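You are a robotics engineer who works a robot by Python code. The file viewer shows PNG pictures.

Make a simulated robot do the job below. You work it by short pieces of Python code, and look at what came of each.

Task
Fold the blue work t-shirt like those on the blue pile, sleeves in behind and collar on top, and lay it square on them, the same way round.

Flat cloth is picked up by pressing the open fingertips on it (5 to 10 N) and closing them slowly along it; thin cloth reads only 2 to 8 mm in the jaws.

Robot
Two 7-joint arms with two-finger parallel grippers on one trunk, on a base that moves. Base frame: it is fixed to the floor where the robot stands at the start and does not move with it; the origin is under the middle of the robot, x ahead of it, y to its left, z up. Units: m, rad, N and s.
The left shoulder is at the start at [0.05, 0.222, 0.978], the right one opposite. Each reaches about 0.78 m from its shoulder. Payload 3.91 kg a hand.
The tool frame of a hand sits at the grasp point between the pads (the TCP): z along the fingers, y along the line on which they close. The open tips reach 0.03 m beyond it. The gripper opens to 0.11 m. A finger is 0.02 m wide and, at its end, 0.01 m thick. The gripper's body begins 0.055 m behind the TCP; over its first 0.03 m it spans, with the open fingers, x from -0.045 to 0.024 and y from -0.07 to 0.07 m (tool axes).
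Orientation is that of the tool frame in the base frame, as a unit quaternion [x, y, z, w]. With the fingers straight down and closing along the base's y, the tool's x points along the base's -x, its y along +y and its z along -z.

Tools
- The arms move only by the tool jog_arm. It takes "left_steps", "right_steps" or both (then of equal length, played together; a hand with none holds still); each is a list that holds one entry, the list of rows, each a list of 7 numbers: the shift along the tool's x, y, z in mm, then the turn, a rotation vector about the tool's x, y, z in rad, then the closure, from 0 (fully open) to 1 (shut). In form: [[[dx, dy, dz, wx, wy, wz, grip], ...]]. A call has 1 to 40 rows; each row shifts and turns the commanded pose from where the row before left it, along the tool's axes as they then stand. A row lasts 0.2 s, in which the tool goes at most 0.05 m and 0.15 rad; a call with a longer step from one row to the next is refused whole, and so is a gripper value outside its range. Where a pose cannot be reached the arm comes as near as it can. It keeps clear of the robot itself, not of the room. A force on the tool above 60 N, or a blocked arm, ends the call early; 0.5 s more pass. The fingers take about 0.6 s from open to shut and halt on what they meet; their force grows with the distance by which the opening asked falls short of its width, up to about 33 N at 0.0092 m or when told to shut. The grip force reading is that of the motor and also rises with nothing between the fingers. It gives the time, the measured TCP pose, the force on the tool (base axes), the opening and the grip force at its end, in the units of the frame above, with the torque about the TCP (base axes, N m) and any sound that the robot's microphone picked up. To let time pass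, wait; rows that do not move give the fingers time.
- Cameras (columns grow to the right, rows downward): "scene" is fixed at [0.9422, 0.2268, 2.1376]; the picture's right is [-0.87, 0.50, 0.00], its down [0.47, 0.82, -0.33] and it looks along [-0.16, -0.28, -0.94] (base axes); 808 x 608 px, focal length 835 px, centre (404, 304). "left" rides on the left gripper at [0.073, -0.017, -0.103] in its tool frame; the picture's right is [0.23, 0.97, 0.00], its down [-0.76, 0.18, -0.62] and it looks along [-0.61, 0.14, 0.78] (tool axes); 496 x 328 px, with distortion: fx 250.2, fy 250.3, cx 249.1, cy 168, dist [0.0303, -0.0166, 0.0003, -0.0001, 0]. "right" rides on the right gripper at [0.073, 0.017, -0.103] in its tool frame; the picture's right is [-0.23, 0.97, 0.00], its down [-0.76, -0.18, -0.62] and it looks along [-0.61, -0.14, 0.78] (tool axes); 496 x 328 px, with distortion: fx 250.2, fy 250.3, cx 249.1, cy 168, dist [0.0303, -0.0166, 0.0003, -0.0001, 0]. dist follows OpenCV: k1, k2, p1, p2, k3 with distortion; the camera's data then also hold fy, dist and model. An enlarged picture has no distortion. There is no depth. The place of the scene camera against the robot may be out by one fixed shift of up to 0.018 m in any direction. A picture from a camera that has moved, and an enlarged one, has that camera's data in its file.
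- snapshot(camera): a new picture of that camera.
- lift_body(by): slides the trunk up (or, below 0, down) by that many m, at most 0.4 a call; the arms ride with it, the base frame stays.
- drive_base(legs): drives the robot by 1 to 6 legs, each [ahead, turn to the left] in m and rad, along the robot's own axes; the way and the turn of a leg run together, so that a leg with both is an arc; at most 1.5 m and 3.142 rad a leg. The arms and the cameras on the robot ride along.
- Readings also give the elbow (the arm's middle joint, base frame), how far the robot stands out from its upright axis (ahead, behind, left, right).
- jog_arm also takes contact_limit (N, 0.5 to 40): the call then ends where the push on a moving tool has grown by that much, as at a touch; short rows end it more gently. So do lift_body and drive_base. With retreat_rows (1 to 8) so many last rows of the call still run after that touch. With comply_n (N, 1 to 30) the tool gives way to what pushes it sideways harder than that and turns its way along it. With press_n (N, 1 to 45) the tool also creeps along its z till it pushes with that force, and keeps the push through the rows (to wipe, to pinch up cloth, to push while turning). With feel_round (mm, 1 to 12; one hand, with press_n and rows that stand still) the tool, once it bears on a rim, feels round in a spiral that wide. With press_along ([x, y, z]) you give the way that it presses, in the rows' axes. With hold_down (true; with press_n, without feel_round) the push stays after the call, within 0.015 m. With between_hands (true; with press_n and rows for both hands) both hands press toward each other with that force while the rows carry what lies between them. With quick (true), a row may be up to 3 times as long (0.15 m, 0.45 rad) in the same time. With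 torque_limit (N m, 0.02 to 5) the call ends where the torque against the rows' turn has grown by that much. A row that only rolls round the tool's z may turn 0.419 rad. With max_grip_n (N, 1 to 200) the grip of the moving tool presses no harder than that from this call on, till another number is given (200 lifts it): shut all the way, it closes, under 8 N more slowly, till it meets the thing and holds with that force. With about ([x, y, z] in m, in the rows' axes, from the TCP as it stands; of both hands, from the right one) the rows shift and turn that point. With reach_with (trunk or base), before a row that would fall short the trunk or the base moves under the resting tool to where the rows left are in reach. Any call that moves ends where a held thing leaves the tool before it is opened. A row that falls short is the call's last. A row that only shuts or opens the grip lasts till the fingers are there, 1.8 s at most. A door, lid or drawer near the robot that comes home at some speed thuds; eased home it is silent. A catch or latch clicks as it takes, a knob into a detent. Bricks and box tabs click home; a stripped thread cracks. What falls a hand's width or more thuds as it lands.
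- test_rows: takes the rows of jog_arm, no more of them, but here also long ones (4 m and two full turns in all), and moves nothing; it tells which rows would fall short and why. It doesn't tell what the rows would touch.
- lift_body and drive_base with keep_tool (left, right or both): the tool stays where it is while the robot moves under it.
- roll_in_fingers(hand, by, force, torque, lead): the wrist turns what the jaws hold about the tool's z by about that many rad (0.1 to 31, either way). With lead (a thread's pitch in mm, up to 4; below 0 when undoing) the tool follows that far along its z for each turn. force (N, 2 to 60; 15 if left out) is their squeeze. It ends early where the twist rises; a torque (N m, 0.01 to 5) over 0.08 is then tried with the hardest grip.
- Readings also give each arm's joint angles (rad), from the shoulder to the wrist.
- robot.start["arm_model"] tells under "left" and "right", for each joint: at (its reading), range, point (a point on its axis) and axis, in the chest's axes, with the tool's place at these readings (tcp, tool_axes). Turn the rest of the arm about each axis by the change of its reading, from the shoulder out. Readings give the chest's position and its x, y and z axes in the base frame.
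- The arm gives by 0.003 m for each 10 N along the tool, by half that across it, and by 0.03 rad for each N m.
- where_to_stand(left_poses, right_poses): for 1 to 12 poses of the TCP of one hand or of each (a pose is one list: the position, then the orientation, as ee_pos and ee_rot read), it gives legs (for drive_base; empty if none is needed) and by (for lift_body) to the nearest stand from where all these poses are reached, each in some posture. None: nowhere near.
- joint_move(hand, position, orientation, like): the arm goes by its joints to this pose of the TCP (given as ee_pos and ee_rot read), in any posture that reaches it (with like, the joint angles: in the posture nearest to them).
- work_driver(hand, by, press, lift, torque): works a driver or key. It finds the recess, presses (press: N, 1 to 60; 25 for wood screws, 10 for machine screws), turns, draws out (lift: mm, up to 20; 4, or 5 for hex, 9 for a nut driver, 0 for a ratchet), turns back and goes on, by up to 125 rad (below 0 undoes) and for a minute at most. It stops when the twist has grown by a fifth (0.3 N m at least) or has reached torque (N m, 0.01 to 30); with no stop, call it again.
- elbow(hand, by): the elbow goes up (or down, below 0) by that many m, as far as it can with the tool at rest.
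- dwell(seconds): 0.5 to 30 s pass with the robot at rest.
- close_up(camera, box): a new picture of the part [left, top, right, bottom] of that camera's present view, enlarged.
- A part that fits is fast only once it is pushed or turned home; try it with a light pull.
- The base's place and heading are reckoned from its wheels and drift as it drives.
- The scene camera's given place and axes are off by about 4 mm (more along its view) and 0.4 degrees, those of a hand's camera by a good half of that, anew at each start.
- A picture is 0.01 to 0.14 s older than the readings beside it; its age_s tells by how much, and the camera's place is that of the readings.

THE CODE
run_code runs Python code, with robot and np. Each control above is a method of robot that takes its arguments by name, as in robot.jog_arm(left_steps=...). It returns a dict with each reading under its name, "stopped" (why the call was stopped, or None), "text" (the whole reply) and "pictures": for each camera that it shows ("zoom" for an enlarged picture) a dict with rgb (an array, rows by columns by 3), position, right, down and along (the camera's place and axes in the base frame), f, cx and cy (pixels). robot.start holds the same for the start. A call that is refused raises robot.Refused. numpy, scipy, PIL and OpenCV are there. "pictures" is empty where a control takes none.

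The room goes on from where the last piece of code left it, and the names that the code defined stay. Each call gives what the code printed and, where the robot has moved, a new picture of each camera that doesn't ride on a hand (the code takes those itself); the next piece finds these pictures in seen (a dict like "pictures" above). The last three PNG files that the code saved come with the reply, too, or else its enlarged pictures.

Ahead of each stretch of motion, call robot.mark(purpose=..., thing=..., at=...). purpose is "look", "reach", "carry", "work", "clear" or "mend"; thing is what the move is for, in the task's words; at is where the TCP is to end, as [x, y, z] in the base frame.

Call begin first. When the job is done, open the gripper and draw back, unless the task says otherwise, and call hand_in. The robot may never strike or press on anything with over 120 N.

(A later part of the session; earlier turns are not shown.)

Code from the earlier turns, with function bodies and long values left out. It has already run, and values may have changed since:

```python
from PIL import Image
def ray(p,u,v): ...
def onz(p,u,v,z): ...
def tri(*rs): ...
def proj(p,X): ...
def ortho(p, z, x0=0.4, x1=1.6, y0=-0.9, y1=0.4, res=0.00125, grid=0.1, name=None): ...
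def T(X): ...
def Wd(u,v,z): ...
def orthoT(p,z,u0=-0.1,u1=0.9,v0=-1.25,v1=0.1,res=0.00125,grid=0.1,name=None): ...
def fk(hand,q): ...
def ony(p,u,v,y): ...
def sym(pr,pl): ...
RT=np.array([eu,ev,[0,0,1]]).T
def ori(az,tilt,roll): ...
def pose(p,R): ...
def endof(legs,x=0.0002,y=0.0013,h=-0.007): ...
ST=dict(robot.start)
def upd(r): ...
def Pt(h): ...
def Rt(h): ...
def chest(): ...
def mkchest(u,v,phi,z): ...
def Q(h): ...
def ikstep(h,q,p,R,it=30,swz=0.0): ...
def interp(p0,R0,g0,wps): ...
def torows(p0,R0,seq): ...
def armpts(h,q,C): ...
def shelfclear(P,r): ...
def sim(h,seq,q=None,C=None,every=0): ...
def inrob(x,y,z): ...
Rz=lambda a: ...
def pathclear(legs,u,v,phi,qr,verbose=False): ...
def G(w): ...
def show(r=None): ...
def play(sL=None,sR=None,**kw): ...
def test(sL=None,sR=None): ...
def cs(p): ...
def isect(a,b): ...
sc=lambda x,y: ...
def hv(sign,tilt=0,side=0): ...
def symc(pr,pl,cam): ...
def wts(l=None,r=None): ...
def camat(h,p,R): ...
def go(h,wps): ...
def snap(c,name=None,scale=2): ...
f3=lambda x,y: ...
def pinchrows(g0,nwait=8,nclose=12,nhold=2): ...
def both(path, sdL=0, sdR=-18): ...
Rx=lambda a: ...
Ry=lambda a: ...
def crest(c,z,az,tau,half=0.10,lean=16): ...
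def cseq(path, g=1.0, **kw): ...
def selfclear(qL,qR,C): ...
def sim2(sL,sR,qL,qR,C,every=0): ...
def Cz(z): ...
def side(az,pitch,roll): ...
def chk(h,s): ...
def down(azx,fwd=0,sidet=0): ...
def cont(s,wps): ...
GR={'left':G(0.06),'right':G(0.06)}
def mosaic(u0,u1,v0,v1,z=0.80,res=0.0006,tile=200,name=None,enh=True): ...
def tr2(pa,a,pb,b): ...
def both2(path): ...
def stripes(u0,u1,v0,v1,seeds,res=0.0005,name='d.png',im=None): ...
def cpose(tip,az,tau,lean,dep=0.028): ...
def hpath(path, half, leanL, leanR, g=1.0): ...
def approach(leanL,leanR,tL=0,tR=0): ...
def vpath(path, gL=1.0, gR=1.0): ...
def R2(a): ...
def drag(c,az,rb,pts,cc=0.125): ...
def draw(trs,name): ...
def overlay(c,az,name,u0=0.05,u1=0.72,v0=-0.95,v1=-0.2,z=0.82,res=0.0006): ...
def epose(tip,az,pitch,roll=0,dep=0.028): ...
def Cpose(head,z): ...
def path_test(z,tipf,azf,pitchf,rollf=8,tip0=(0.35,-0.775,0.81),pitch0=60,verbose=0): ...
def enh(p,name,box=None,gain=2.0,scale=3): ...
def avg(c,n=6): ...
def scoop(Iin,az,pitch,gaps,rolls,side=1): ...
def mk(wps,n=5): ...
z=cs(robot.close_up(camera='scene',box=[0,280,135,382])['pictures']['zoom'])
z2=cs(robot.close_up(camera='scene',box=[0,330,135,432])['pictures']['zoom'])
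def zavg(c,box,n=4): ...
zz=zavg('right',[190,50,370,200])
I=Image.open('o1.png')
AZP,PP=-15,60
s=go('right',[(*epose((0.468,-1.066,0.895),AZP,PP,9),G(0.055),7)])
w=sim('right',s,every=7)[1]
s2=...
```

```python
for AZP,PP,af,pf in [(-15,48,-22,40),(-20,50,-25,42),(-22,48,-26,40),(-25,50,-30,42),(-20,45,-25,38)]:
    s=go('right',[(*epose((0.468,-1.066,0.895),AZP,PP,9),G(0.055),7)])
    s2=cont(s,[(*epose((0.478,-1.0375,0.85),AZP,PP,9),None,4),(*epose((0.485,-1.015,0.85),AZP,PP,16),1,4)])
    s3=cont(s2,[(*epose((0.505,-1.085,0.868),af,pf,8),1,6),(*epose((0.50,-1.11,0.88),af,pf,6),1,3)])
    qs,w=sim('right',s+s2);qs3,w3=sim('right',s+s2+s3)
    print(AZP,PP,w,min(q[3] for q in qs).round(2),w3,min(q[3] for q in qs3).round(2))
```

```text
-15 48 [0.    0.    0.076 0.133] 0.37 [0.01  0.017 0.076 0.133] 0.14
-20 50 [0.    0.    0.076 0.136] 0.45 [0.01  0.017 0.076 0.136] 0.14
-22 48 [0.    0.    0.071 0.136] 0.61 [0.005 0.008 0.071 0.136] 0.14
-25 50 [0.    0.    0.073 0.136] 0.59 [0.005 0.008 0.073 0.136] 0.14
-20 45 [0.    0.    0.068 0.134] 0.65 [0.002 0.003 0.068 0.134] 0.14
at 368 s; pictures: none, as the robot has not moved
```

```python
AZP,PP=-20,47
s=go('right',[(*epose((0.466,-1.066,0.893),AZP,PP,9),G(0.055),6)])
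w=sim('right',s)[1];print(chk('right',s),w)
assert w[0]<0.002 and w[2]>0.03
robot.mark(purpose='reach',thing='blue work t-shirt',at=list(map(float,Wd(0.46,-1.033,0.872))))
r=play(sR=s)
zz=zavg('right',[140,30,400,210]);enh(zz,'z1.png',scale=2)
orthoT(zz,0.845,0.40,0.62,-1.12,-0.95,res=0.0003,grid=0.01,name='o1.png')
I=Image.open('o1.png');Image.fromarray((255*(np.array(I)/255)**0.6).astype(np.uint8)).save('o1.png')
print(T(np.array(zz['position'])),ST['right_wrist_torque'])
```

```text
(np.float64(14.9), np.float64(0.028), 6) [0.    0.    0.077 0.136]
stopped: None
left [0.2602 0.0053 0.9236] z [ 0.26  0.03 -0.97] x [ 0.58 -0.81  0.13] w 0.0389 gf 0.0 F [ 2.5  1.4 -0.3] elb [-0.046  0.127  1.069] q [ 2.19  1.19 -1.95  1.91 -1.45  1.48 -0.41]
right [ 0.4476 -1.0614  0.9129] z [ 0.68 -0.13 -0.72] x [ 0.65 -0.35  0.68] w 0.0558 gf 0.0 F [-1.4  1.2  3.4] elb [ 0.089 -0.865  1.015] q [ 1.74  1.36 -1.57  0.63 -1.37  1.   -0.24]
chest [-0.122 -0.384  1.001] 9.3 out [0.5, 0.29, 0.56, 0.81] t 369.5
[ 0.4188601  -1.08998395  1.0339    ] [-0.12, 0.14, -0.2]
at 369 s; pictures: scene, z1.png, o1.png
```

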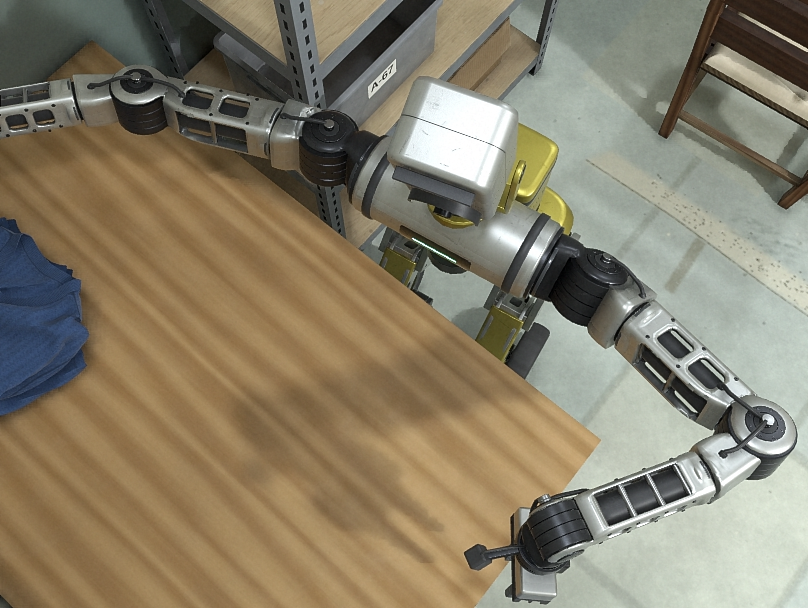

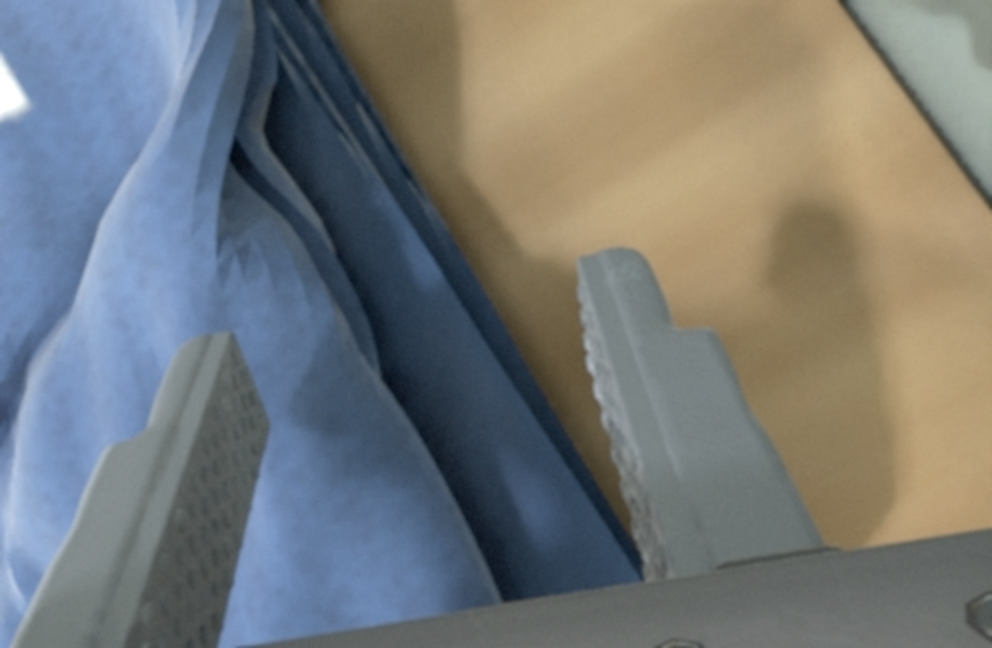

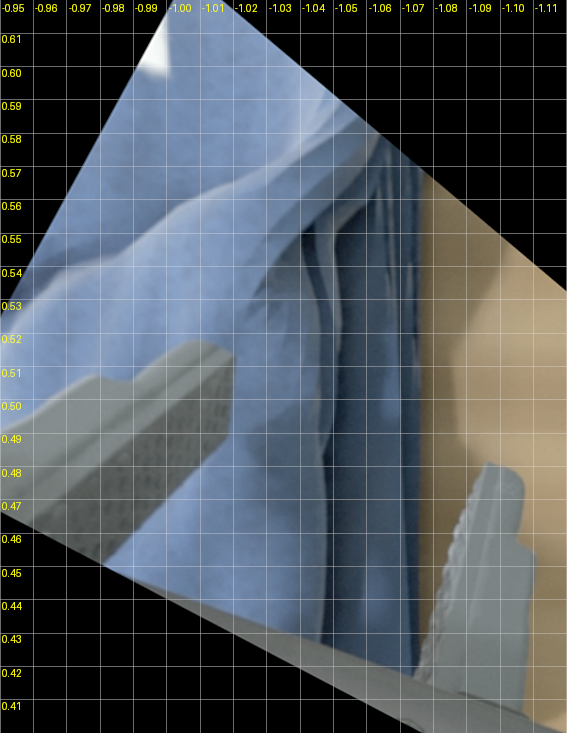

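```python
s=go('right',[(*epose((0.470,-1.055,0.867),AZP,PP,9),None,3),(*epose((0.474,-1.038,0.854),AZP,PP,9),None,3)])
w=sim('right',s)[1];print(chk('right',s),w)
r=play(sR=s);F0=ST['right_contact_force'];Tq0=np.array(ST['right_wrist_torque']);print(F0,Tq0)
dn=list(map(float,Rt('right').T@np.array([0,0,-1.])))
if ST['right_contact_force'][2]<7:
    r=upd(robot.jog_arm(right_steps=[[[0,0,0,0,0,0,float(GR['right'])]]*7],press_n=8,press_along=dn));show(r)
print('tip',Pt('right')+0.028*Rt('right')[:,2],RT.T@(np.array(ST['right_wrist_torque'])-Tq0))
zz=zavg('right',[140,30,400,210]);enh(zz,'z1.png',scale=2)
```

```text
(np.float64(9.2), np.float64(0.001), 6) [0.    0.    0.071 0.136]
stopped: None
left [0.26   0.0051 0.9237] z [ 0.26  0.03 -0.97] x [ 0.58 -0.81  0.13] w 0.0389 gf 0.0 F [ 2.1  1.4 -0.2] elb [-0.045  0.127  1.069] q [ 2.19  1.19 -1.95  1.91 -1.45  1.48 -0.41]
right [ 0.4551 -1.0353  0.875 ] z [ 0.68 -0.12 -0.73] x [ 0.65 -0.35  0.67] w 0.0556 gf 0.0 F [ 0.7 -0.2  4.3] elb [ 0.074 -0.872  1.004] q [ 1.63  1.42 -1.6   0.82 -1.36  0.87 -0.1 ]
chest [-0.122 -0.384  1.001] 9.3 out [0.51, 0.29, 0.56, 0.78] t 370.9
[0.7, 0.0, 4.3] [-0.23  0.31 -0.05]
stopped: None
left [0.2598 0.0053 0.9237] z [ 0.26  0.03 -0.97] x [ 0.58 -0.81  0.13] w 0.0389 gf 0.0 F [ 2.   1.5 -0.3] elb [-0.045  0.127  1.069] q [ 2.19  1.19 -1.95  1.91 -1.45  1.48 -0.41]
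right [ 0.4547 -1.0343  0.8727] z [ 0.68 -0.12 -0.72] x [ 0.65 -0.35  0.67] w 0.0556 gf 0.0 F [ 1.3 -0.8  7.7] elb [ 0.073 -0.872  1.003] q [ 1.62  1.42 -1.6   0.83 -1.35  0.86 -0.1 ]
chest [-0.122 -0.384  1.001] 9.3 out [0.51, 0.29, 0.56, 0.78] t 372.6
tip [ 0.47373431 -1.03766536  0.85244918] [0.11329178 0.07526602 0.        ]
at 373 s; pictures: scene, z1.png
```

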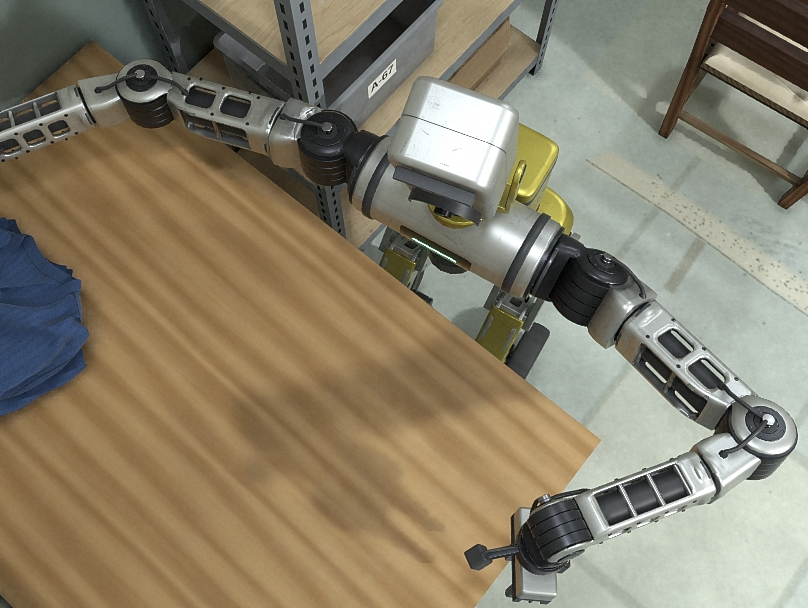

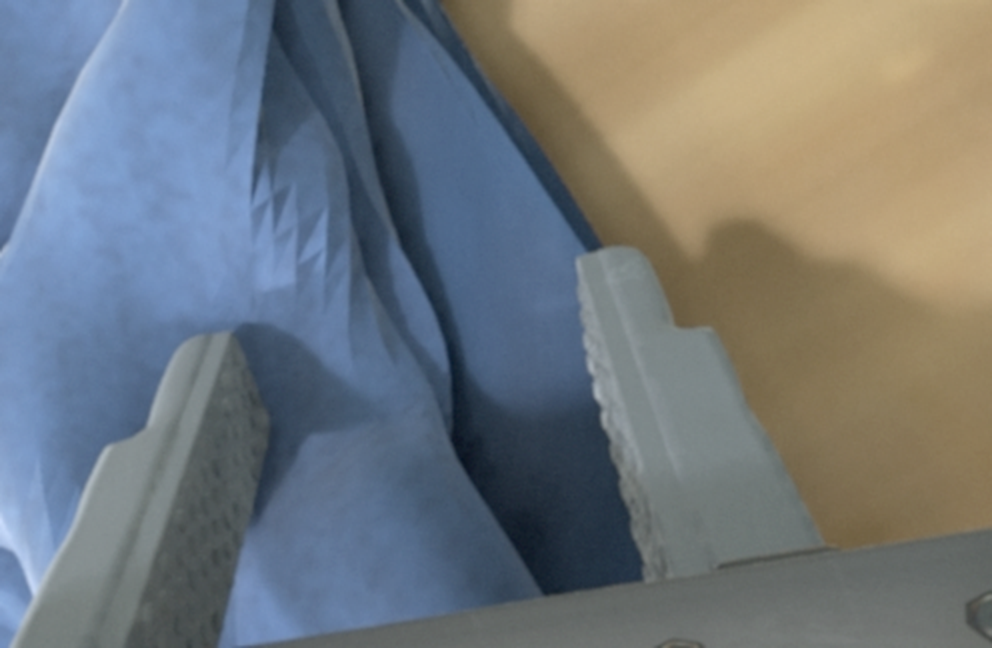

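```python
R_=Rt('right');tipc=Pt('right')+0.028*R_[:,2];Iin=tipc-(0.0278+0.005)*R_[:,1]
gaps=[0.055]+list(np.linspace(0.055,0,13)[1:])+[0,0]
rolls=[min(17,np.degrees(np.arcsin(0.0125/(max(g,0.02)+0.01)))) for g in gaps]
s=scoop(Iin,AZP,PP,gaps,rolls)
w=sim('right',s)[1];print(np.round(rolls,1),chk('right',s),w)
assert w[0]<0.002
r=play(sR=s,press_n=8,press_along=dn,max_grip_n=28);GR['right']=1
print('tip',Pt('right')+0.028*Rt('right')[:,2])
zz=zavg('right',[140,30,400,210]);enh(zz,'z1.png',scale=2)
```

```text
[11.1 11.9 12.9 14.1 15.5 17.  17.  17.  17.  17.  17.  17.  17.  17.
 17. ] (np.float64(2.3), np.float64(0.03), 15) [0.    0.    0.07  0.134]
stopped: None
left [0.2597 0.0056 0.9237] z [ 0.26  0.03 -0.97] x [ 0.58 -0.81  0.13] w 0.0389 gf 0.0 F [ 2.1  1.4 -0.3] elb [-0.045  0.127  1.069] q [ 2.19  1.19 -1.95  1.91 -1.45  1.48 -0.41]
right [ 0.4622 -1.0141  0.8746] z [ 0.72 -0.03 -0.69] x [ 0.61 -0.44  0.66] w 0.0041 gf 28.8 F [ 0.8 -0.8  8.2] elb [ 0.07  -0.874  1.002] q [ 1.59  1.44 -1.57  0.86 -1.22  0.84 -0.09]
chest [-0.122 -0.383  1.001] 9.3 out [0.51, 0.29, 0.56, 0.78] t 375.8
tip [ 0.48243945 -1.01503677  0.8552916 ]
at 376 s; pictures: scene, z1.png
```

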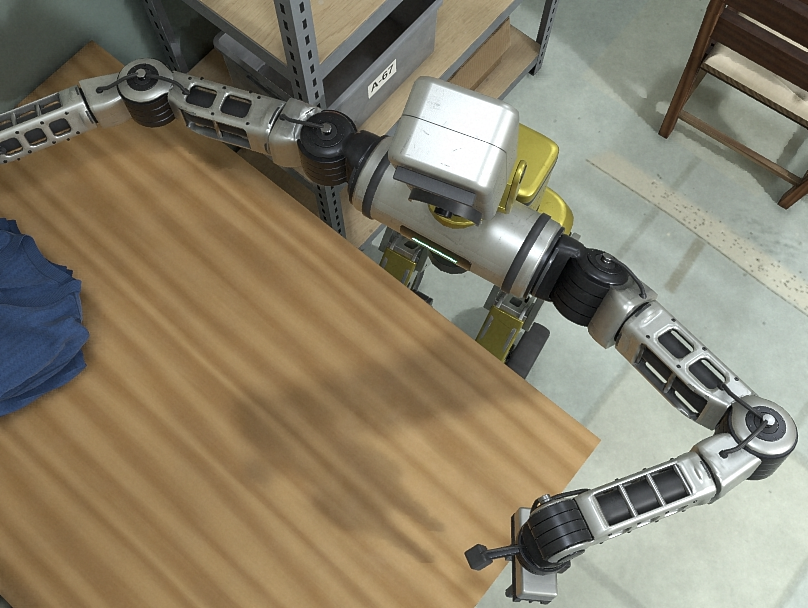

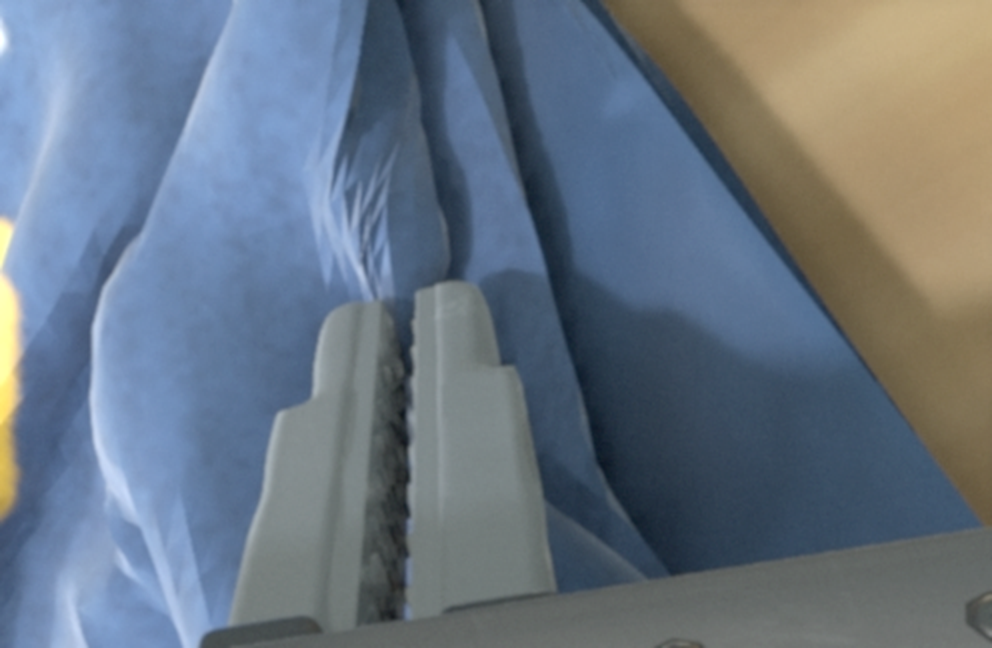

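```python
R_=Rt('right');tipc=Pt('right')+0.028*R_[:,2];Iin=tipc-(0.005+0.005)*R_[:,1]*0.8
print(Iin)
gaps=[0.012,0.022,0.032,0.042,0.048,0.048,0.048]
rolls=[17,16,14,12,12,14.5,16]
s=scoop(Iin,AZP,PP,gaps,rolls)
w=sim('right',s)[1];print(chk('right',s),w)
robot.mark(purpose='mend',thing='blue work t-shirt',at=list(map(float,Wd(*s[-1][0]))))
r=play(sR=s);GR['right']=G(0.048);Tq0=np.array(ST['right_wrist_torque'])
print('tip',Pt('right')+0.028*Rt('right')[:,2],RT.T@Tq0)
def low(h='right'):
    R=Rt(h);c=Pt(h)+0.03*R[:,2]-0.01*R[:,0];g=ST[h+'_width']/2
    return [(c+sg*(g+t)*R[:,1]).round(4) for sg,t in((-1,0),(1,0.01))]
print(low())
zz=zavg('right',[140,30,400,210]);enh(zz,'z1.png',scale=2)
```

```text
[ 0.48502351 -1.00784604  0.85766141]
(np.float64(4.6), np.float64(0.044), 7) [0.    0.    0.07  0.133]
stopped: None
left [0.2591 0.0067 0.9233] z [ 0.26  0.03 -0.97] x [ 0.57 -0.81  0.13] w 0.0389 gf 0.0 F [ 1.4  1.1 -0.7] elb [-0.045  0.127  1.069] q [ 2.19  1.19 -1.95  1.91 -1.45  1.47 -0.41]
right [ 0.4567 -1.03    0.8767] z [ 0.72 -0.04 -0.7 ] x [ 0.62 -0.42  0.66] w 0.0466 gf 0.1 F [ 1.5  5.3 19.4] elb [ 0.076 -0.872  1.002] q [ 1.58  1.41 -1.55  0.76 -1.19  0.88 -0.18]
chest [-0.123 -0.382  1.001] 9.3 out [0.51, 0.29, 0.56, 0.79] t 377.5
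tip [ 0.47675623 -1.03122892  0.85719108] [-0.2059791   0.36451695  0.02      ]
[array([ 0.4794, -1.006 ,  0.8554]), array([ 0.4614, -1.0574,  0.8402])]
at 378 s; pictures: scene, z1.png
```

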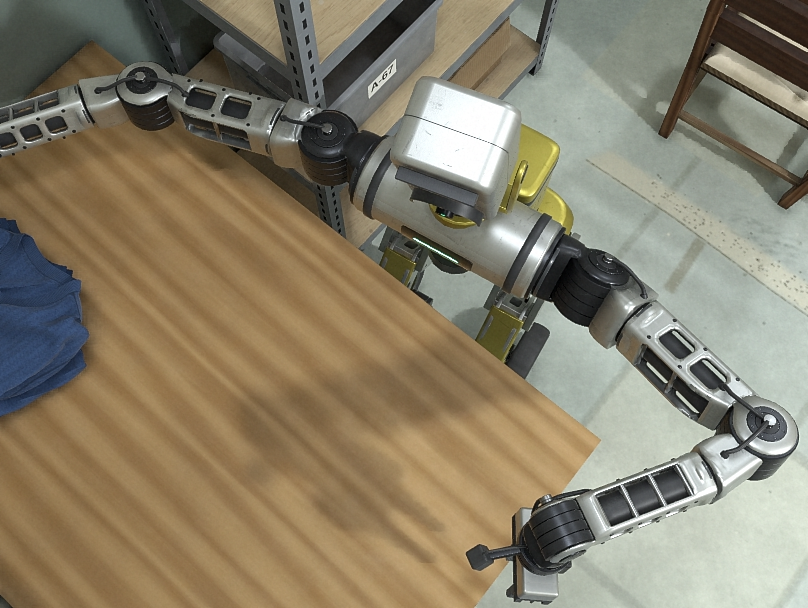

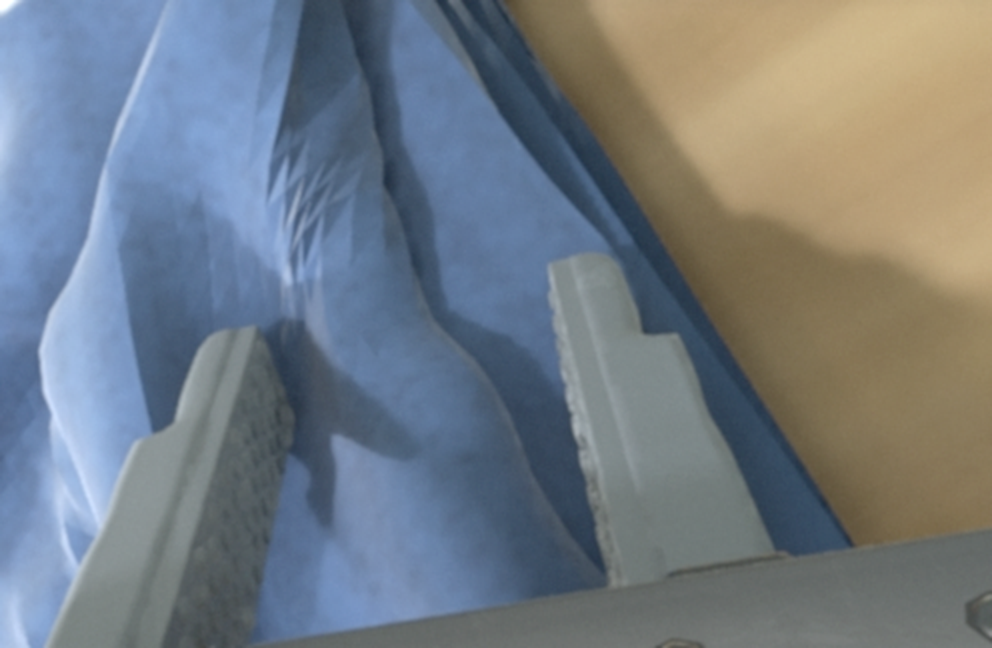

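```python
zz=zavg('right',[170,0,420,200],6);enh(zz,'z1.png',scale=2)
orthoT(zz,0.84,0.40,0.62,-1.12,-0.95,res=0.0003,grid=0.01,name='o2.png')
I=Image.open('o2.png');Image.fromarray((255*(np.array(I)/255)**0.6).astype(np.uint8)).save('o2.png')
print(T(np.array(zz['position'])))
overlay(None,0,'ov.png',u0=0.25,u1=0.72,v0=-1.1,v1=-0.6,z=0.84,res=0.0006);
```

```text
[ 0.42239486 -1.07156207  0.9925    ]
at 378 s; pictures: z1.png, o2.png, ov.png
```

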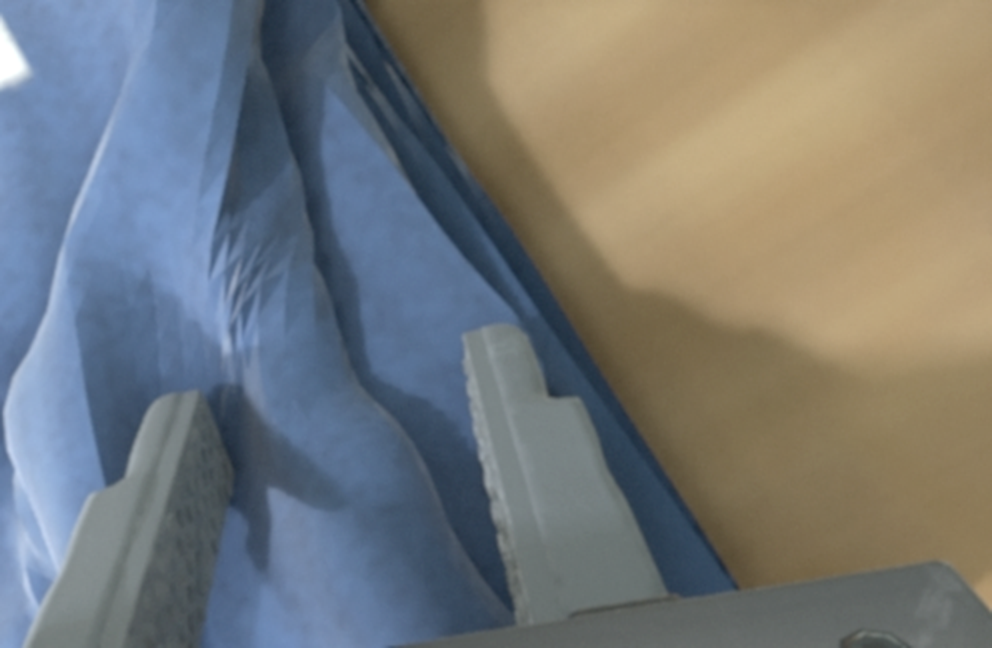

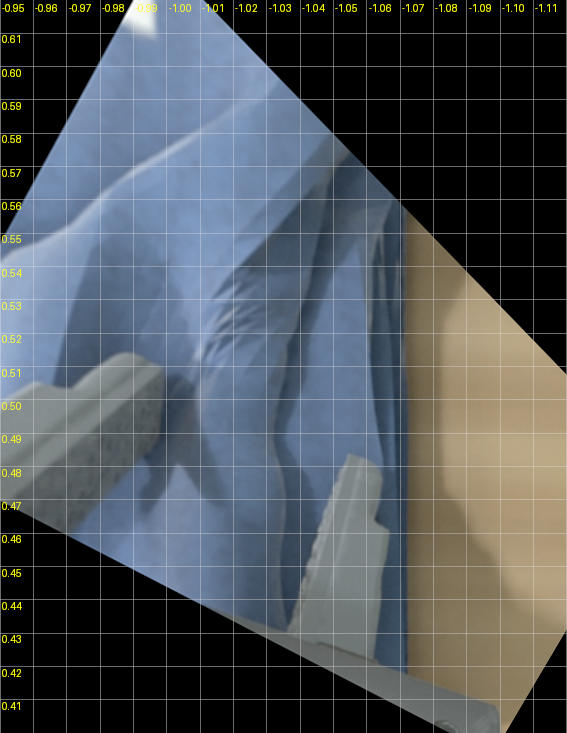

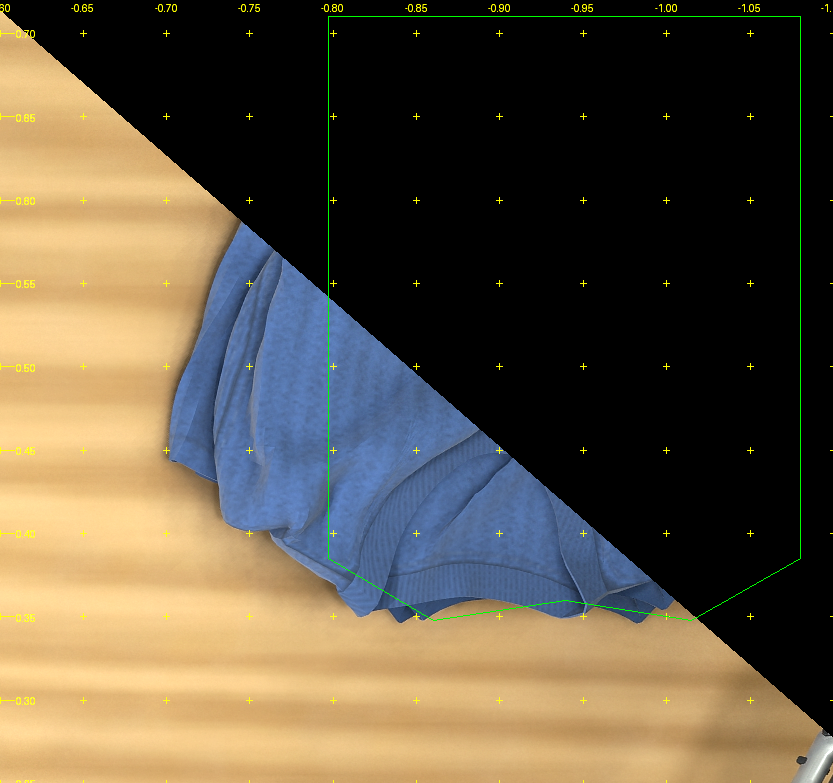

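```python
AZ2,P2=-28,38
tp=Pt('right')+0.028*Rt('right')[:,2]
s=go('right',[(*epose(tp+[0,-0.005,0.025],AZP,PP-2,13),G(0.05),2),(*epose((0.525,-1.055,0.895),AZ2,P2,10),G(0.055),4)])
w=sim('right',s,every=6)[1];print(chk('right',s),w)
assert w[0]<0.002
robot.mark(purpose='reach',thing='blue work t-shirt',at=list(map(float,Wd(0.52,-1.03,0.872))))
r=play(sR=s);GR['right']=G(0.055)
zA=zavg('right',[130,20,400,220],6);enh(zA,'z1.png',scale=2)
orthoT(zA,0.845,0.44,0.68,-1.12,-0.95,res=0.0003,grid=0.01,name='o2.png')
I=Image.open('o2.png');Image.fromarray((255*(np.array(I)/255)**0.6).astype(np.uint8)).save('o2.png')
print(T(np.array(zA['position'])))
```

```text
5 [ 0.504 -1.047  0.912] q [ 1.65  1.27 -1.58  0.65 -1.48  0.72  0.07] elb [ 0.11 -0.85  1.01] err 0.000 0.00
(np.float64(12.6), np.float64(0.052), 6) [0.    0.    0.07  0.136]
stopped: None
left [0.2601 0.0051 0.9239] z [ 0.26  0.03 -0.97] x [ 0.58 -0.81  0.13] w 0.0389 gf 0.0 F [ 1.2  1.6 -0.8] elb [-0.045  0.127  1.069] q [ 2.19  1.19 -1.95  1.91 -1.45  1.48 -0.41]
right [ 0.5036 -1.0517  0.9003] z [ 0.73 -0.27 -0.63] x [ 0.49 -0.42  0.76] w 0.0558 gf 0.0 F [-0.3 -0.2  4.8] elb [ 0.119 -0.849  1.007] q [ 1.63  1.25 -1.57  0.61 -1.47  0.73  0.04]
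chest [-0.122 -0.384  1.001] 9.3 out [0.56, 0.29, 0.56, 0.81] t 379.3
[ 0.45645813 -1.06917172  1.0177    ]
at 379 s; pictures: scene, z1.png, o2.png
```

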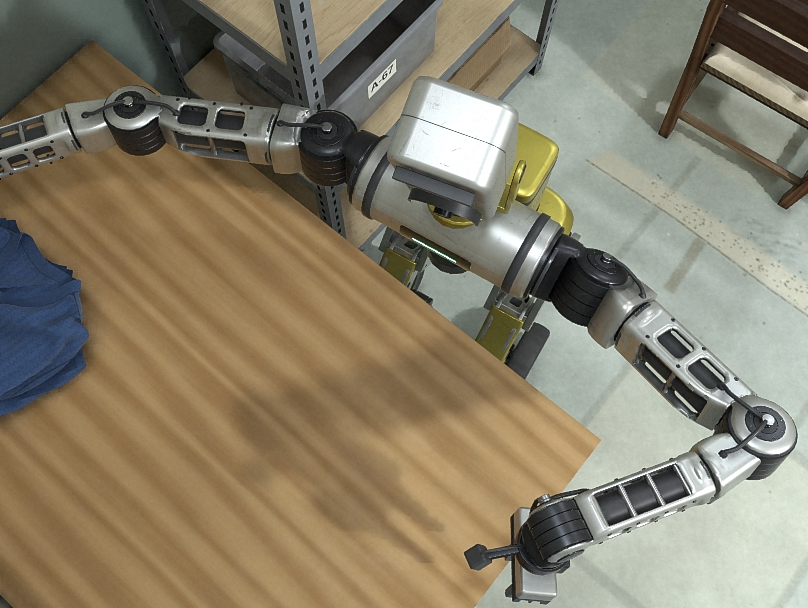

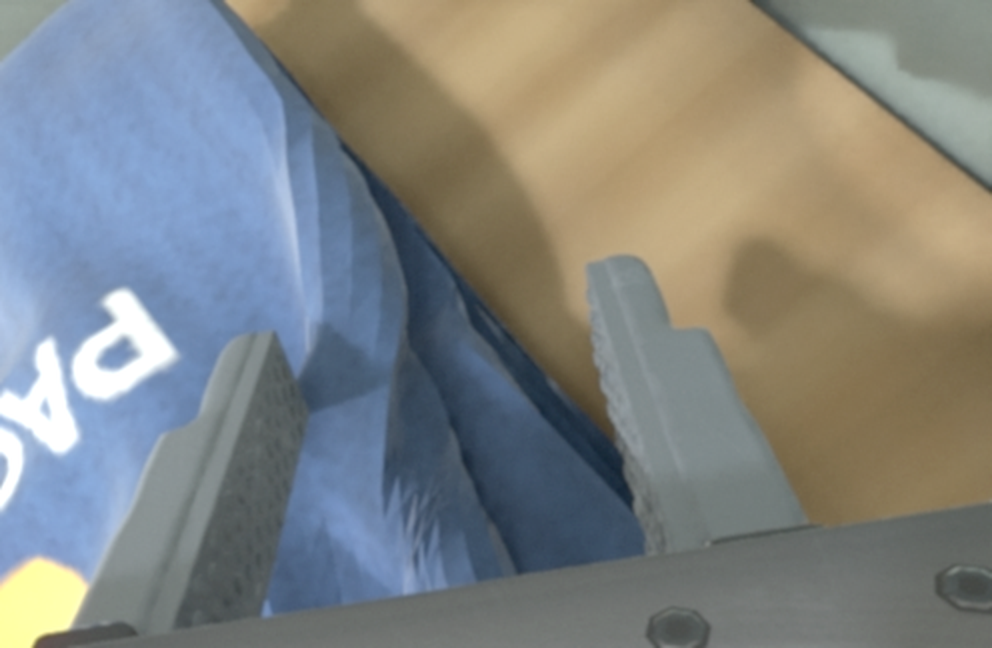

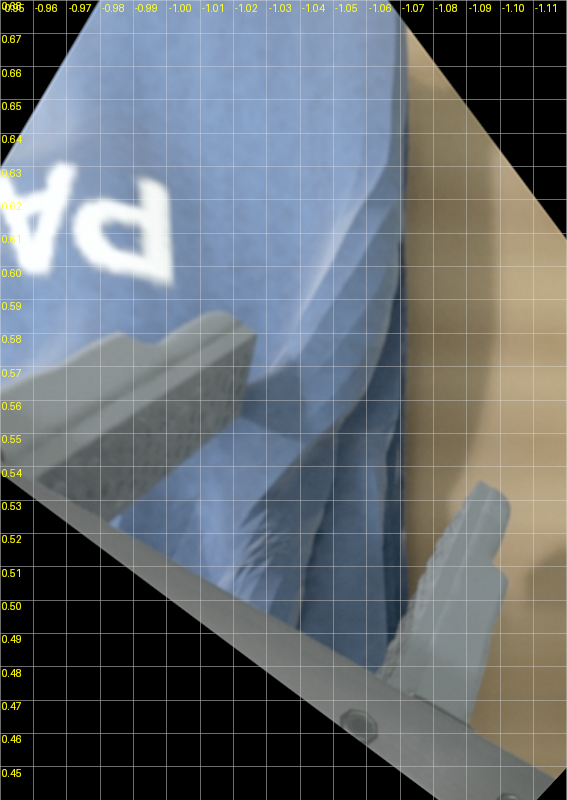

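```python
AZP,PP=-20,46
def at_inner(I,g,ro,az=None,pp=None):
    """pose with the inner pad's lowest corner at I"""
    _,R=epose((0,0,0),AZP if az is None else az,PP if pp is None else pp,ro)
    return np.array(I,float)+g/2*R[:,1]+0.01*R[:,0]-0.03*R[:,2],R
s=go('right',[(*at_inner((0.478,-1.058,0.868),0.036,5),G(0.036),4),(*at_inner((0.478,-1.058,0.848),0.036,4),None,2),(*at_inner((0.488,-1.012,0.848),0.04,4),G(0.04),6)])
qs,w=sim('right',s,every=3);print(chk('right',s),w,min(q[3] for q in qs))
assert w[0]<0.002
robot.mark(purpose='reach',thing='blue work t-shirt',at=list(map(float,Wd(*s[-1][0]))))
r=play(sR=s);GR['right']=G(0.04);Tq0=np.array(ST['right_wrist_torque'])
print(low())
zA=zavg('right',[150,30,380,200],4);enh(zA,'z1.png',scale=2)
```

```text
2 [ 0.47  -1.067  0.896] q [ 1.64  1.29 -1.53  0.56 -1.38  0.88 -0.23] elb [ 0.11 -0.86  1.01] err 0.000 0.00
   5 [ 0.458 -1.072  0.875] q [ 1.59  1.31 -1.53  0.56 -1.33  0.88 -0.32] elb [ 0.1  -0.86  1.  ] err 0.000 0.00
   8 [ 0.463 -1.05   0.875] q [ 1.6   1.37 -1.56  0.74 -1.42  0.85 -0.16] elb [ 0.09 -0.87  1.  ] err 0.000 0.00
   11 [ 0.468 -1.028  0.875] q [ 1.61  1.4  -1.58  0.88 -1.5   0.83 -0.02] elb [ 0.08 -0.87  1.  ] err 0.000 0.00
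(np.float64(12.6), np.float64(0.054), 12) [0.    0.    0.073 0.135] 0.5212480444637402
stopped: None
left [0.2601 0.0051 0.9238] z [ 0.26  0.03 -0.97] x [ 0.58 -0.81  0.13] w 0.0389 gf 0.1 F [ 1.5  1.1 -0.5] elb [-0.045  0.127  1.069] q [ 2.19  1.19 -1.95  1.91 -1.45  1.48 -0.41]
right [ 0.4672 -1.0289  0.8748] z [ 0.67 -0.2  -0.71] x [ 0.66 -0.29  0.7 ] w 0.0386 gf 0.0 F [-3.3 -0.9  3.2] elb [ 0.077 -0.871  1.002] q [ 1.59  1.41 -1.56  0.88 -1.52  0.83 -0.01]
chest [-0.122 -0.384  1.001] 9.3 out [0.52, 0.29, 0.56, 0.77] t 382.1
[array([ 0.4874, -1.0138,  0.8477]), array([ 0.4706, -1.0593,  0.8445])]
at 382 s; pictures: scene, z1.png
```

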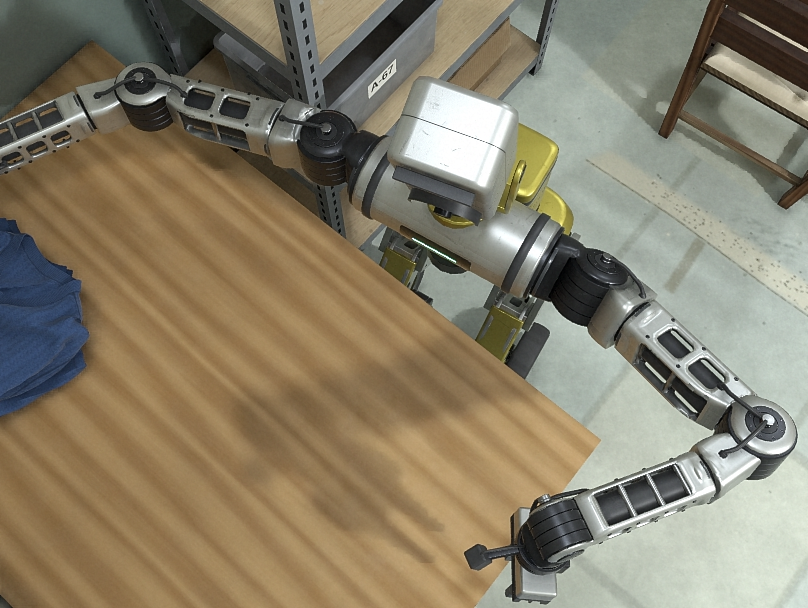

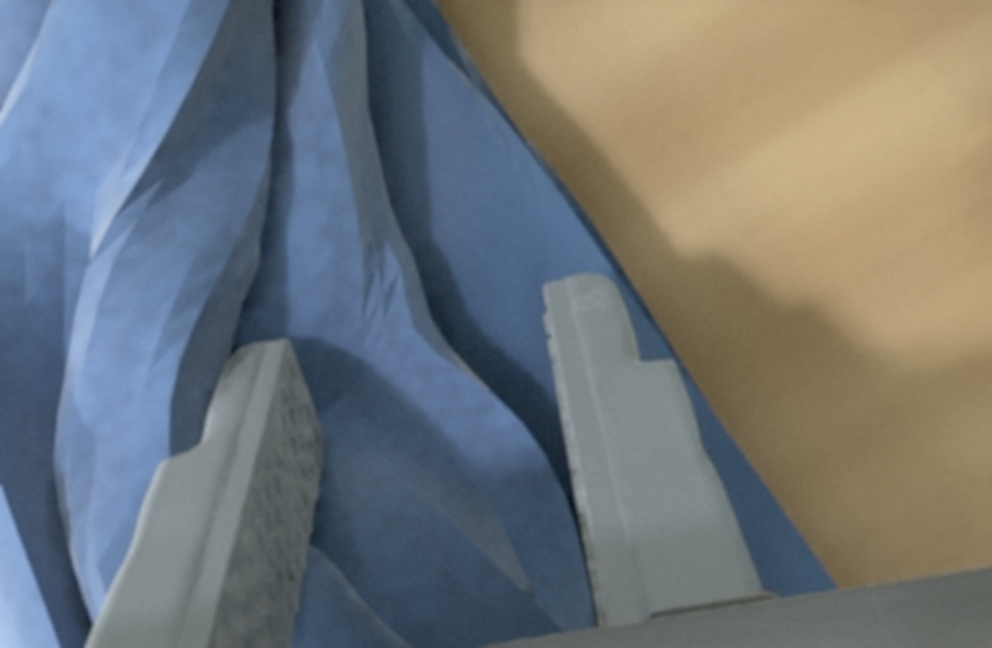

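```python
dn=list(map(float,Rt('right').T@np.array([0,0,-1.])))
r=upd(robot.jog_arm(right_steps=[[[0,0,0,0,0,0,float(GR['right'])]]*6],press_n=11,press_along=dn));show(r)
print(low(),RT.T@(np.array(ST['right_wrist_torque'])-Tq0))
if ST['right_contact_force'][2]>8.5:
    n=10;rows=[[0,-0.8,0,0,0,0,float(g)] for g in np.linspace(GR['right'],1,n+1)[1:]]+[[0,0,0,0,0,0,1.0]]*2
    r=upd(robot.jog_arm(right_steps=[rows],press_n=11,press_along=dn,max_grip_n=28));show(r);GR['right']=1
    print(low())
zA=zavg('right',[150,30,380,200],4);enh(zA,'z1.png',scale=2)
```

```text
stopped: None
left [0.2597 0.0055 0.9237] z [ 0.26  0.03 -0.97] x [ 0.58 -0.81  0.13] w 0.0389 gf 0.0 F [ 1.6  1.3 -0.6] elb [-0.045  0.127  1.069] q [ 2.19  1.19 -1.95  1.91 -1.45  1.48 -0.41]
right [ 0.4674 -1.0284  0.8703] z [ 0.68 -0.19 -0.71] x [ 0.65 -0.3   0.7 ] w 0.0386 gf 0.0 F [-2.1 -1.1  9.1] elb [ 0.077 -0.871  1.001] q [ 1.57  1.41 -1.56  0.88 -1.49  0.8  -0.01]
chest [-0.122 -0.384  1.001] 9.3 out [0.52, 0.29, 0.56, 0.77] t 383.6
[array([ 0.488 , -1.0132,  0.8435]), array([ 0.4712, -1.0587,  0.8398])] [ 0.05624628 -0.02088913  0.01      ]
stopped: None
left [0.2595 0.0055 0.9238] z [ 0.26  0.03 -0.97] x [ 0.58 -0.81  0.13] w 0.0389 gf 0.1 F [ 1.6  1.2 -0.7] elb [-0.045  0.127  1.069] q [ 2.19  1.19 -1.95  1.91 -1.45  1.48 -0.41]
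right [ 0.4705 -1.0208  0.8706] z [ 0.68 -0.19 -0.71] x [ 0.65 -0.29  0.7 ] w 0.0027 gf 31.3 F [ 0.2 -0.3 11.2] elb [ 0.076 -0.872  1.001] q [ 1.57  1.41 -1.56  0.92 -1.52  0.8   0.02]
chest [-0.123 -0.383  1.001] 9.3 out [0.51, 0.29, 0.56, 0.77] t 386.4
[array([ 0.4849, -1.0224,  0.8425]), array([ 0.4806, -1.0343,  0.8415])]
at 386 s; pictures: scene, z1.png
```

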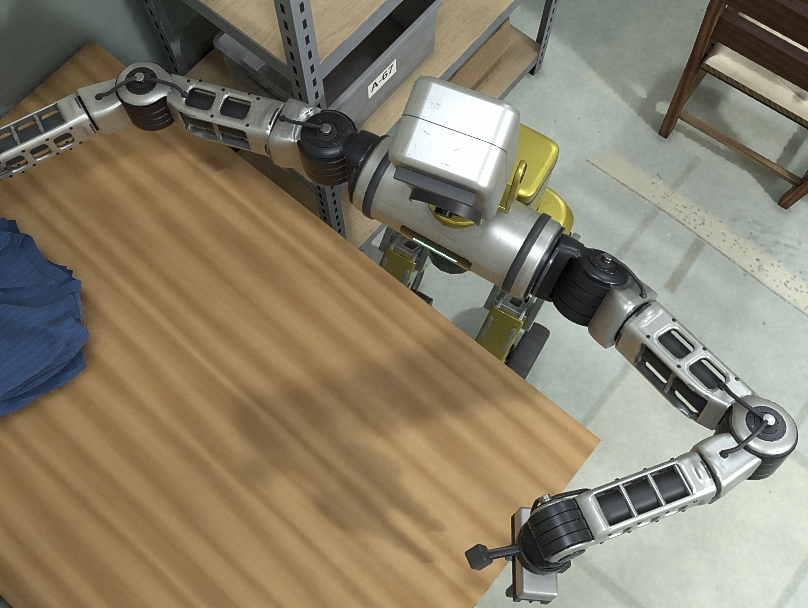

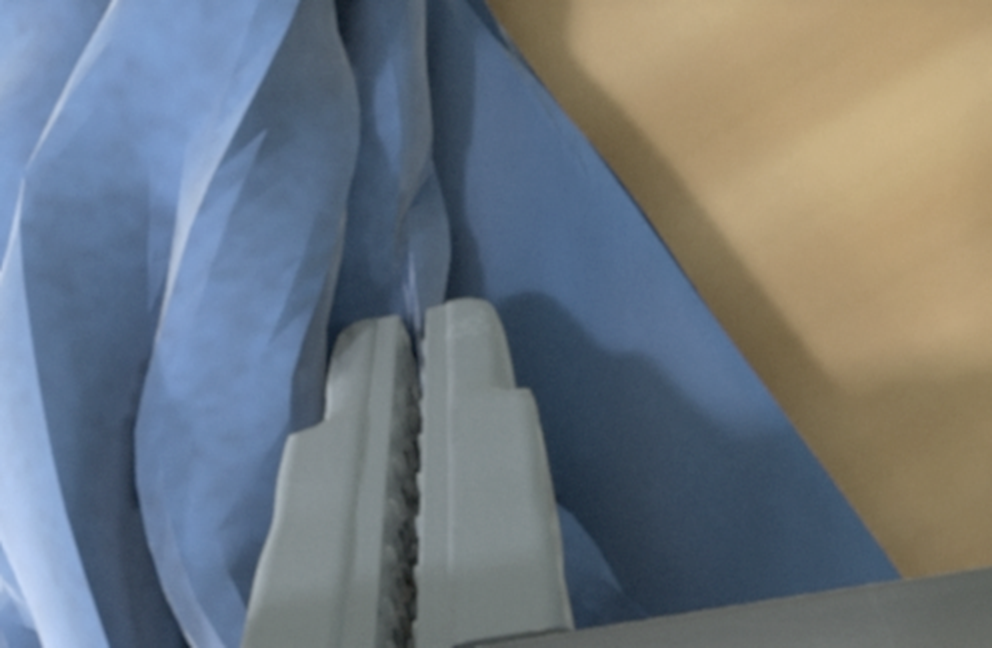

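```python
tp=Pt('right')+0.028*Rt('right')[:,2];print(tp)
s=go('right',[(*epose((0.491,-1.030,0.862),-20,45,4),1,2),(*epose((0.503,-1.072,0.864),-23,42,4),1,6)])
qs,w=sim('right',s);print(chk('right',s),w,min(q[3] for q in qs))
assert w[0]<0.002
robot.mark(purpose='carry',thing='blue work t-shirt',at=list(map(float,Wd(0.487,-1.075,0.882))))
r=play(sR=s)
pC=avg('right',3);enh(pC,'e.png',scale=2)
overlay(None,0,'ov.png',u0=0.25,u1=0.72,v0=-1.1,v1=-0.6,z=0.84,res=0.0006);
```

```text
[ 0.48957103 -1.02620689  0.85085015]
(np.float64(7.0), np.float64(0.013), 8) [0.    0.    0.072 0.134] 0.5599269743077824
stopped: None
left [0.2601 0.005  0.9238] z [ 0.26  0.03 -0.97] x [ 0.58 -0.81  0.13] w 0.0389 gf 0.1 F [ 1.6  0.8 -0.7] elb [-0.045  0.127  1.069] q [ 2.19  1.19 -1.95  1.91 -1.45  1.48 -0.41]
right [ 0.483  -1.0643  0.8767] z [ 0.69 -0.25 -0.68] x [ 0.61 -0.3   0.73] w 0.0026 gf 31.0 F [-1.1  0.8  1.4] elb [ 0.115 -0.852  1.   ] q [ 1.55  1.26 -1.5   0.56 -1.42  0.79 -0.2 ]
chest [-0.122 -0.384  1.001] 9.3 out [0.52, 0.29, 0.56, 0.81] t 388.4
at 389 s; pictures: scene, e.png, ov.png
```

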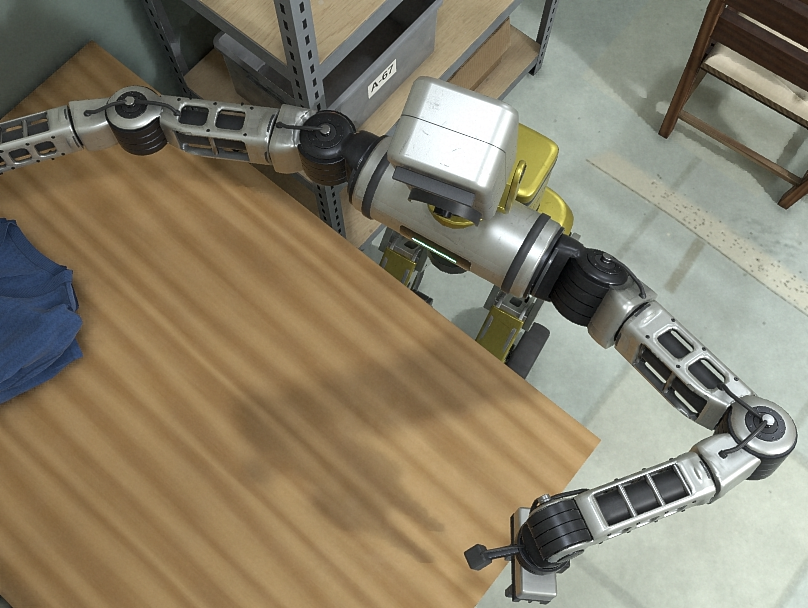

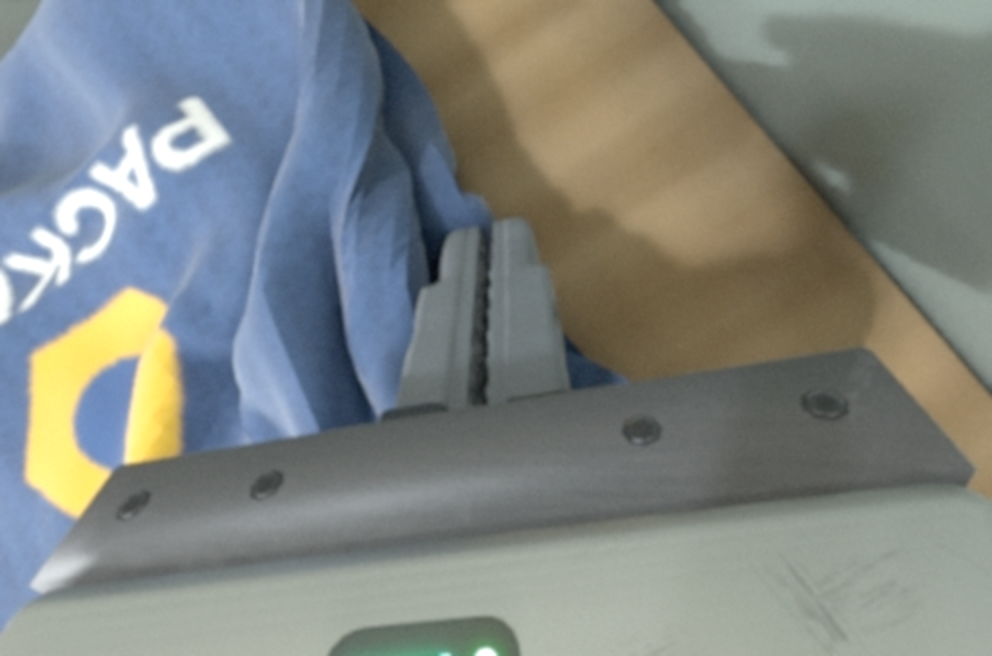

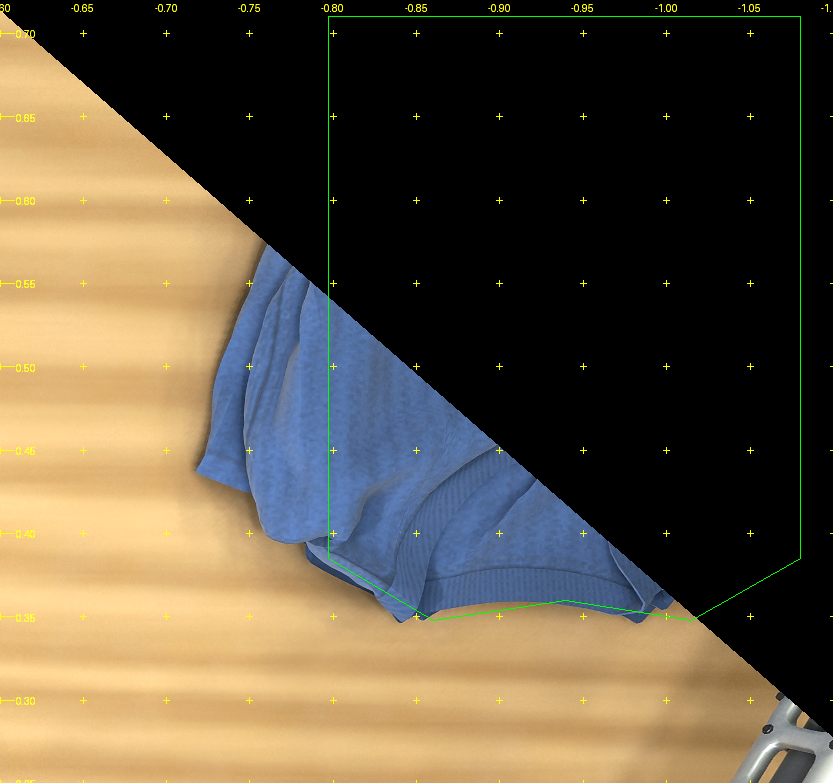

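```python
tp=Pt('right')+0.028*Rt('right')[:,2];print(tp)
s=go('right',[(*epose((0.507,-1.087,0.856),-25,40,4),1,3)])
s2=cont(s,[(*epose((0.503,-1.096,0.856),-25,40,4),G(0.022),3),(*epose((0.497,-1.102,0.885),-25,40,4),G(0.03),3),(*epose((0.49,-1.06,0.95),-20,46,2),G(0.05),4),(*epose((0.48,-0.95,1.0),-15,55,0),G(0.06),6)])
qs,w=sim('right',s+s2);print(chk('right',s+s2),w,min(q[3] for q in qs))
assert w[0]<0.002 and w[2]>0.03
r=play(sR=s)
robot.mark(purpose='clear',thing='blue work t-shirt',at=list(map(float,Wd(*s2[-1][0]))))
s2=go('right',[(*epose((0.503,-1.096,0.856),-25,40,4),G(0.022),3),(*epose((0.497,-1.102,0.885),-25,40,4),G(0.03),3),(*epose((0.49,-1.06,0.95),-20,46,2),G(0.05),4),(*epose((0.48,-0.95,1.0),-15,55,0),G(0.06),6)])
r=play(sR=s2);GR['right']=G(0.06)
pC=avg('right',4);enh(pC,'e.png',scale=2)
overlay(None,0,'ov.png',u0=0.25,u1=0.72,v0=-1.1,v1=-0.6,z=0.84,res=0.0006)
orthoT(pC,0.85,0.3,0.78,-1.2,-0.65,res=0.0006,grid=0.05,name='o1.png');
```

```text
[ 0.50238028 -1.07126355  0.85771271]
(np.float64(20.1), np.float64(0.036), 19) [0.    0.    0.08  0.128] 0.31922660687099347
stopped: None
left [0.2601 0.005  0.9237] z [ 0.26  0.03 -0.97] x [ 0.58 -0.81  0.13] w 0.0389 gf 0.0 F [ 1.4  0.7 -0.4] elb [-0.045  0.127  1.069] q [ 2.19  1.19 -1.95  1.91 -1.45  1.48 -0.41]
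right [ 0.4871 -1.0795  0.8735] z [ 0.71 -0.28 -0.65] x [ 0.56 -0.32  0.76] w 0.0027 gf 31.5 F [0.1 0.3 3.3] elb [ 0.129 -0.843  0.996] q [ 1.51  1.21 -1.46  0.43 -1.36  0.74 -0.27]
chest [-0.122 -0.384  1.001] 9.3 out [0.52, 0.29, 0.56, 0.82] t 390.0
stopped: None
left [0.2601 0.0049 0.9238] z [ 0.26  0.03 -0.97] x [ 0.58 -0.81  0.13] w 0.0389 gf 0.1 F [0.9 0.1 0.9] elb [-0.045  0.127  1.069] q [ 2.19  1.19 -1.95  1.91 -1.45  1.48 -0.41]
right [ 0.4642 -0.9462  1.0233] z [ 0.56 -0.15 -0.82] x [ 0.79 -0.22  0.58] w 0.0602 gf 0.1 F [-0.8  0.4  2.1] elb [ 0.108 -0.851  1.051] q [ 2.02  1.25 -1.52  0.94 -1.8   1.43  0.08]
chest [-0.122 -0.384  1.001] 9.3 out [0.53, 0.29, 0.56, 0.7] t 394.1
at 394 s; pictures: scene, e.png, ov.png, o1.png
```

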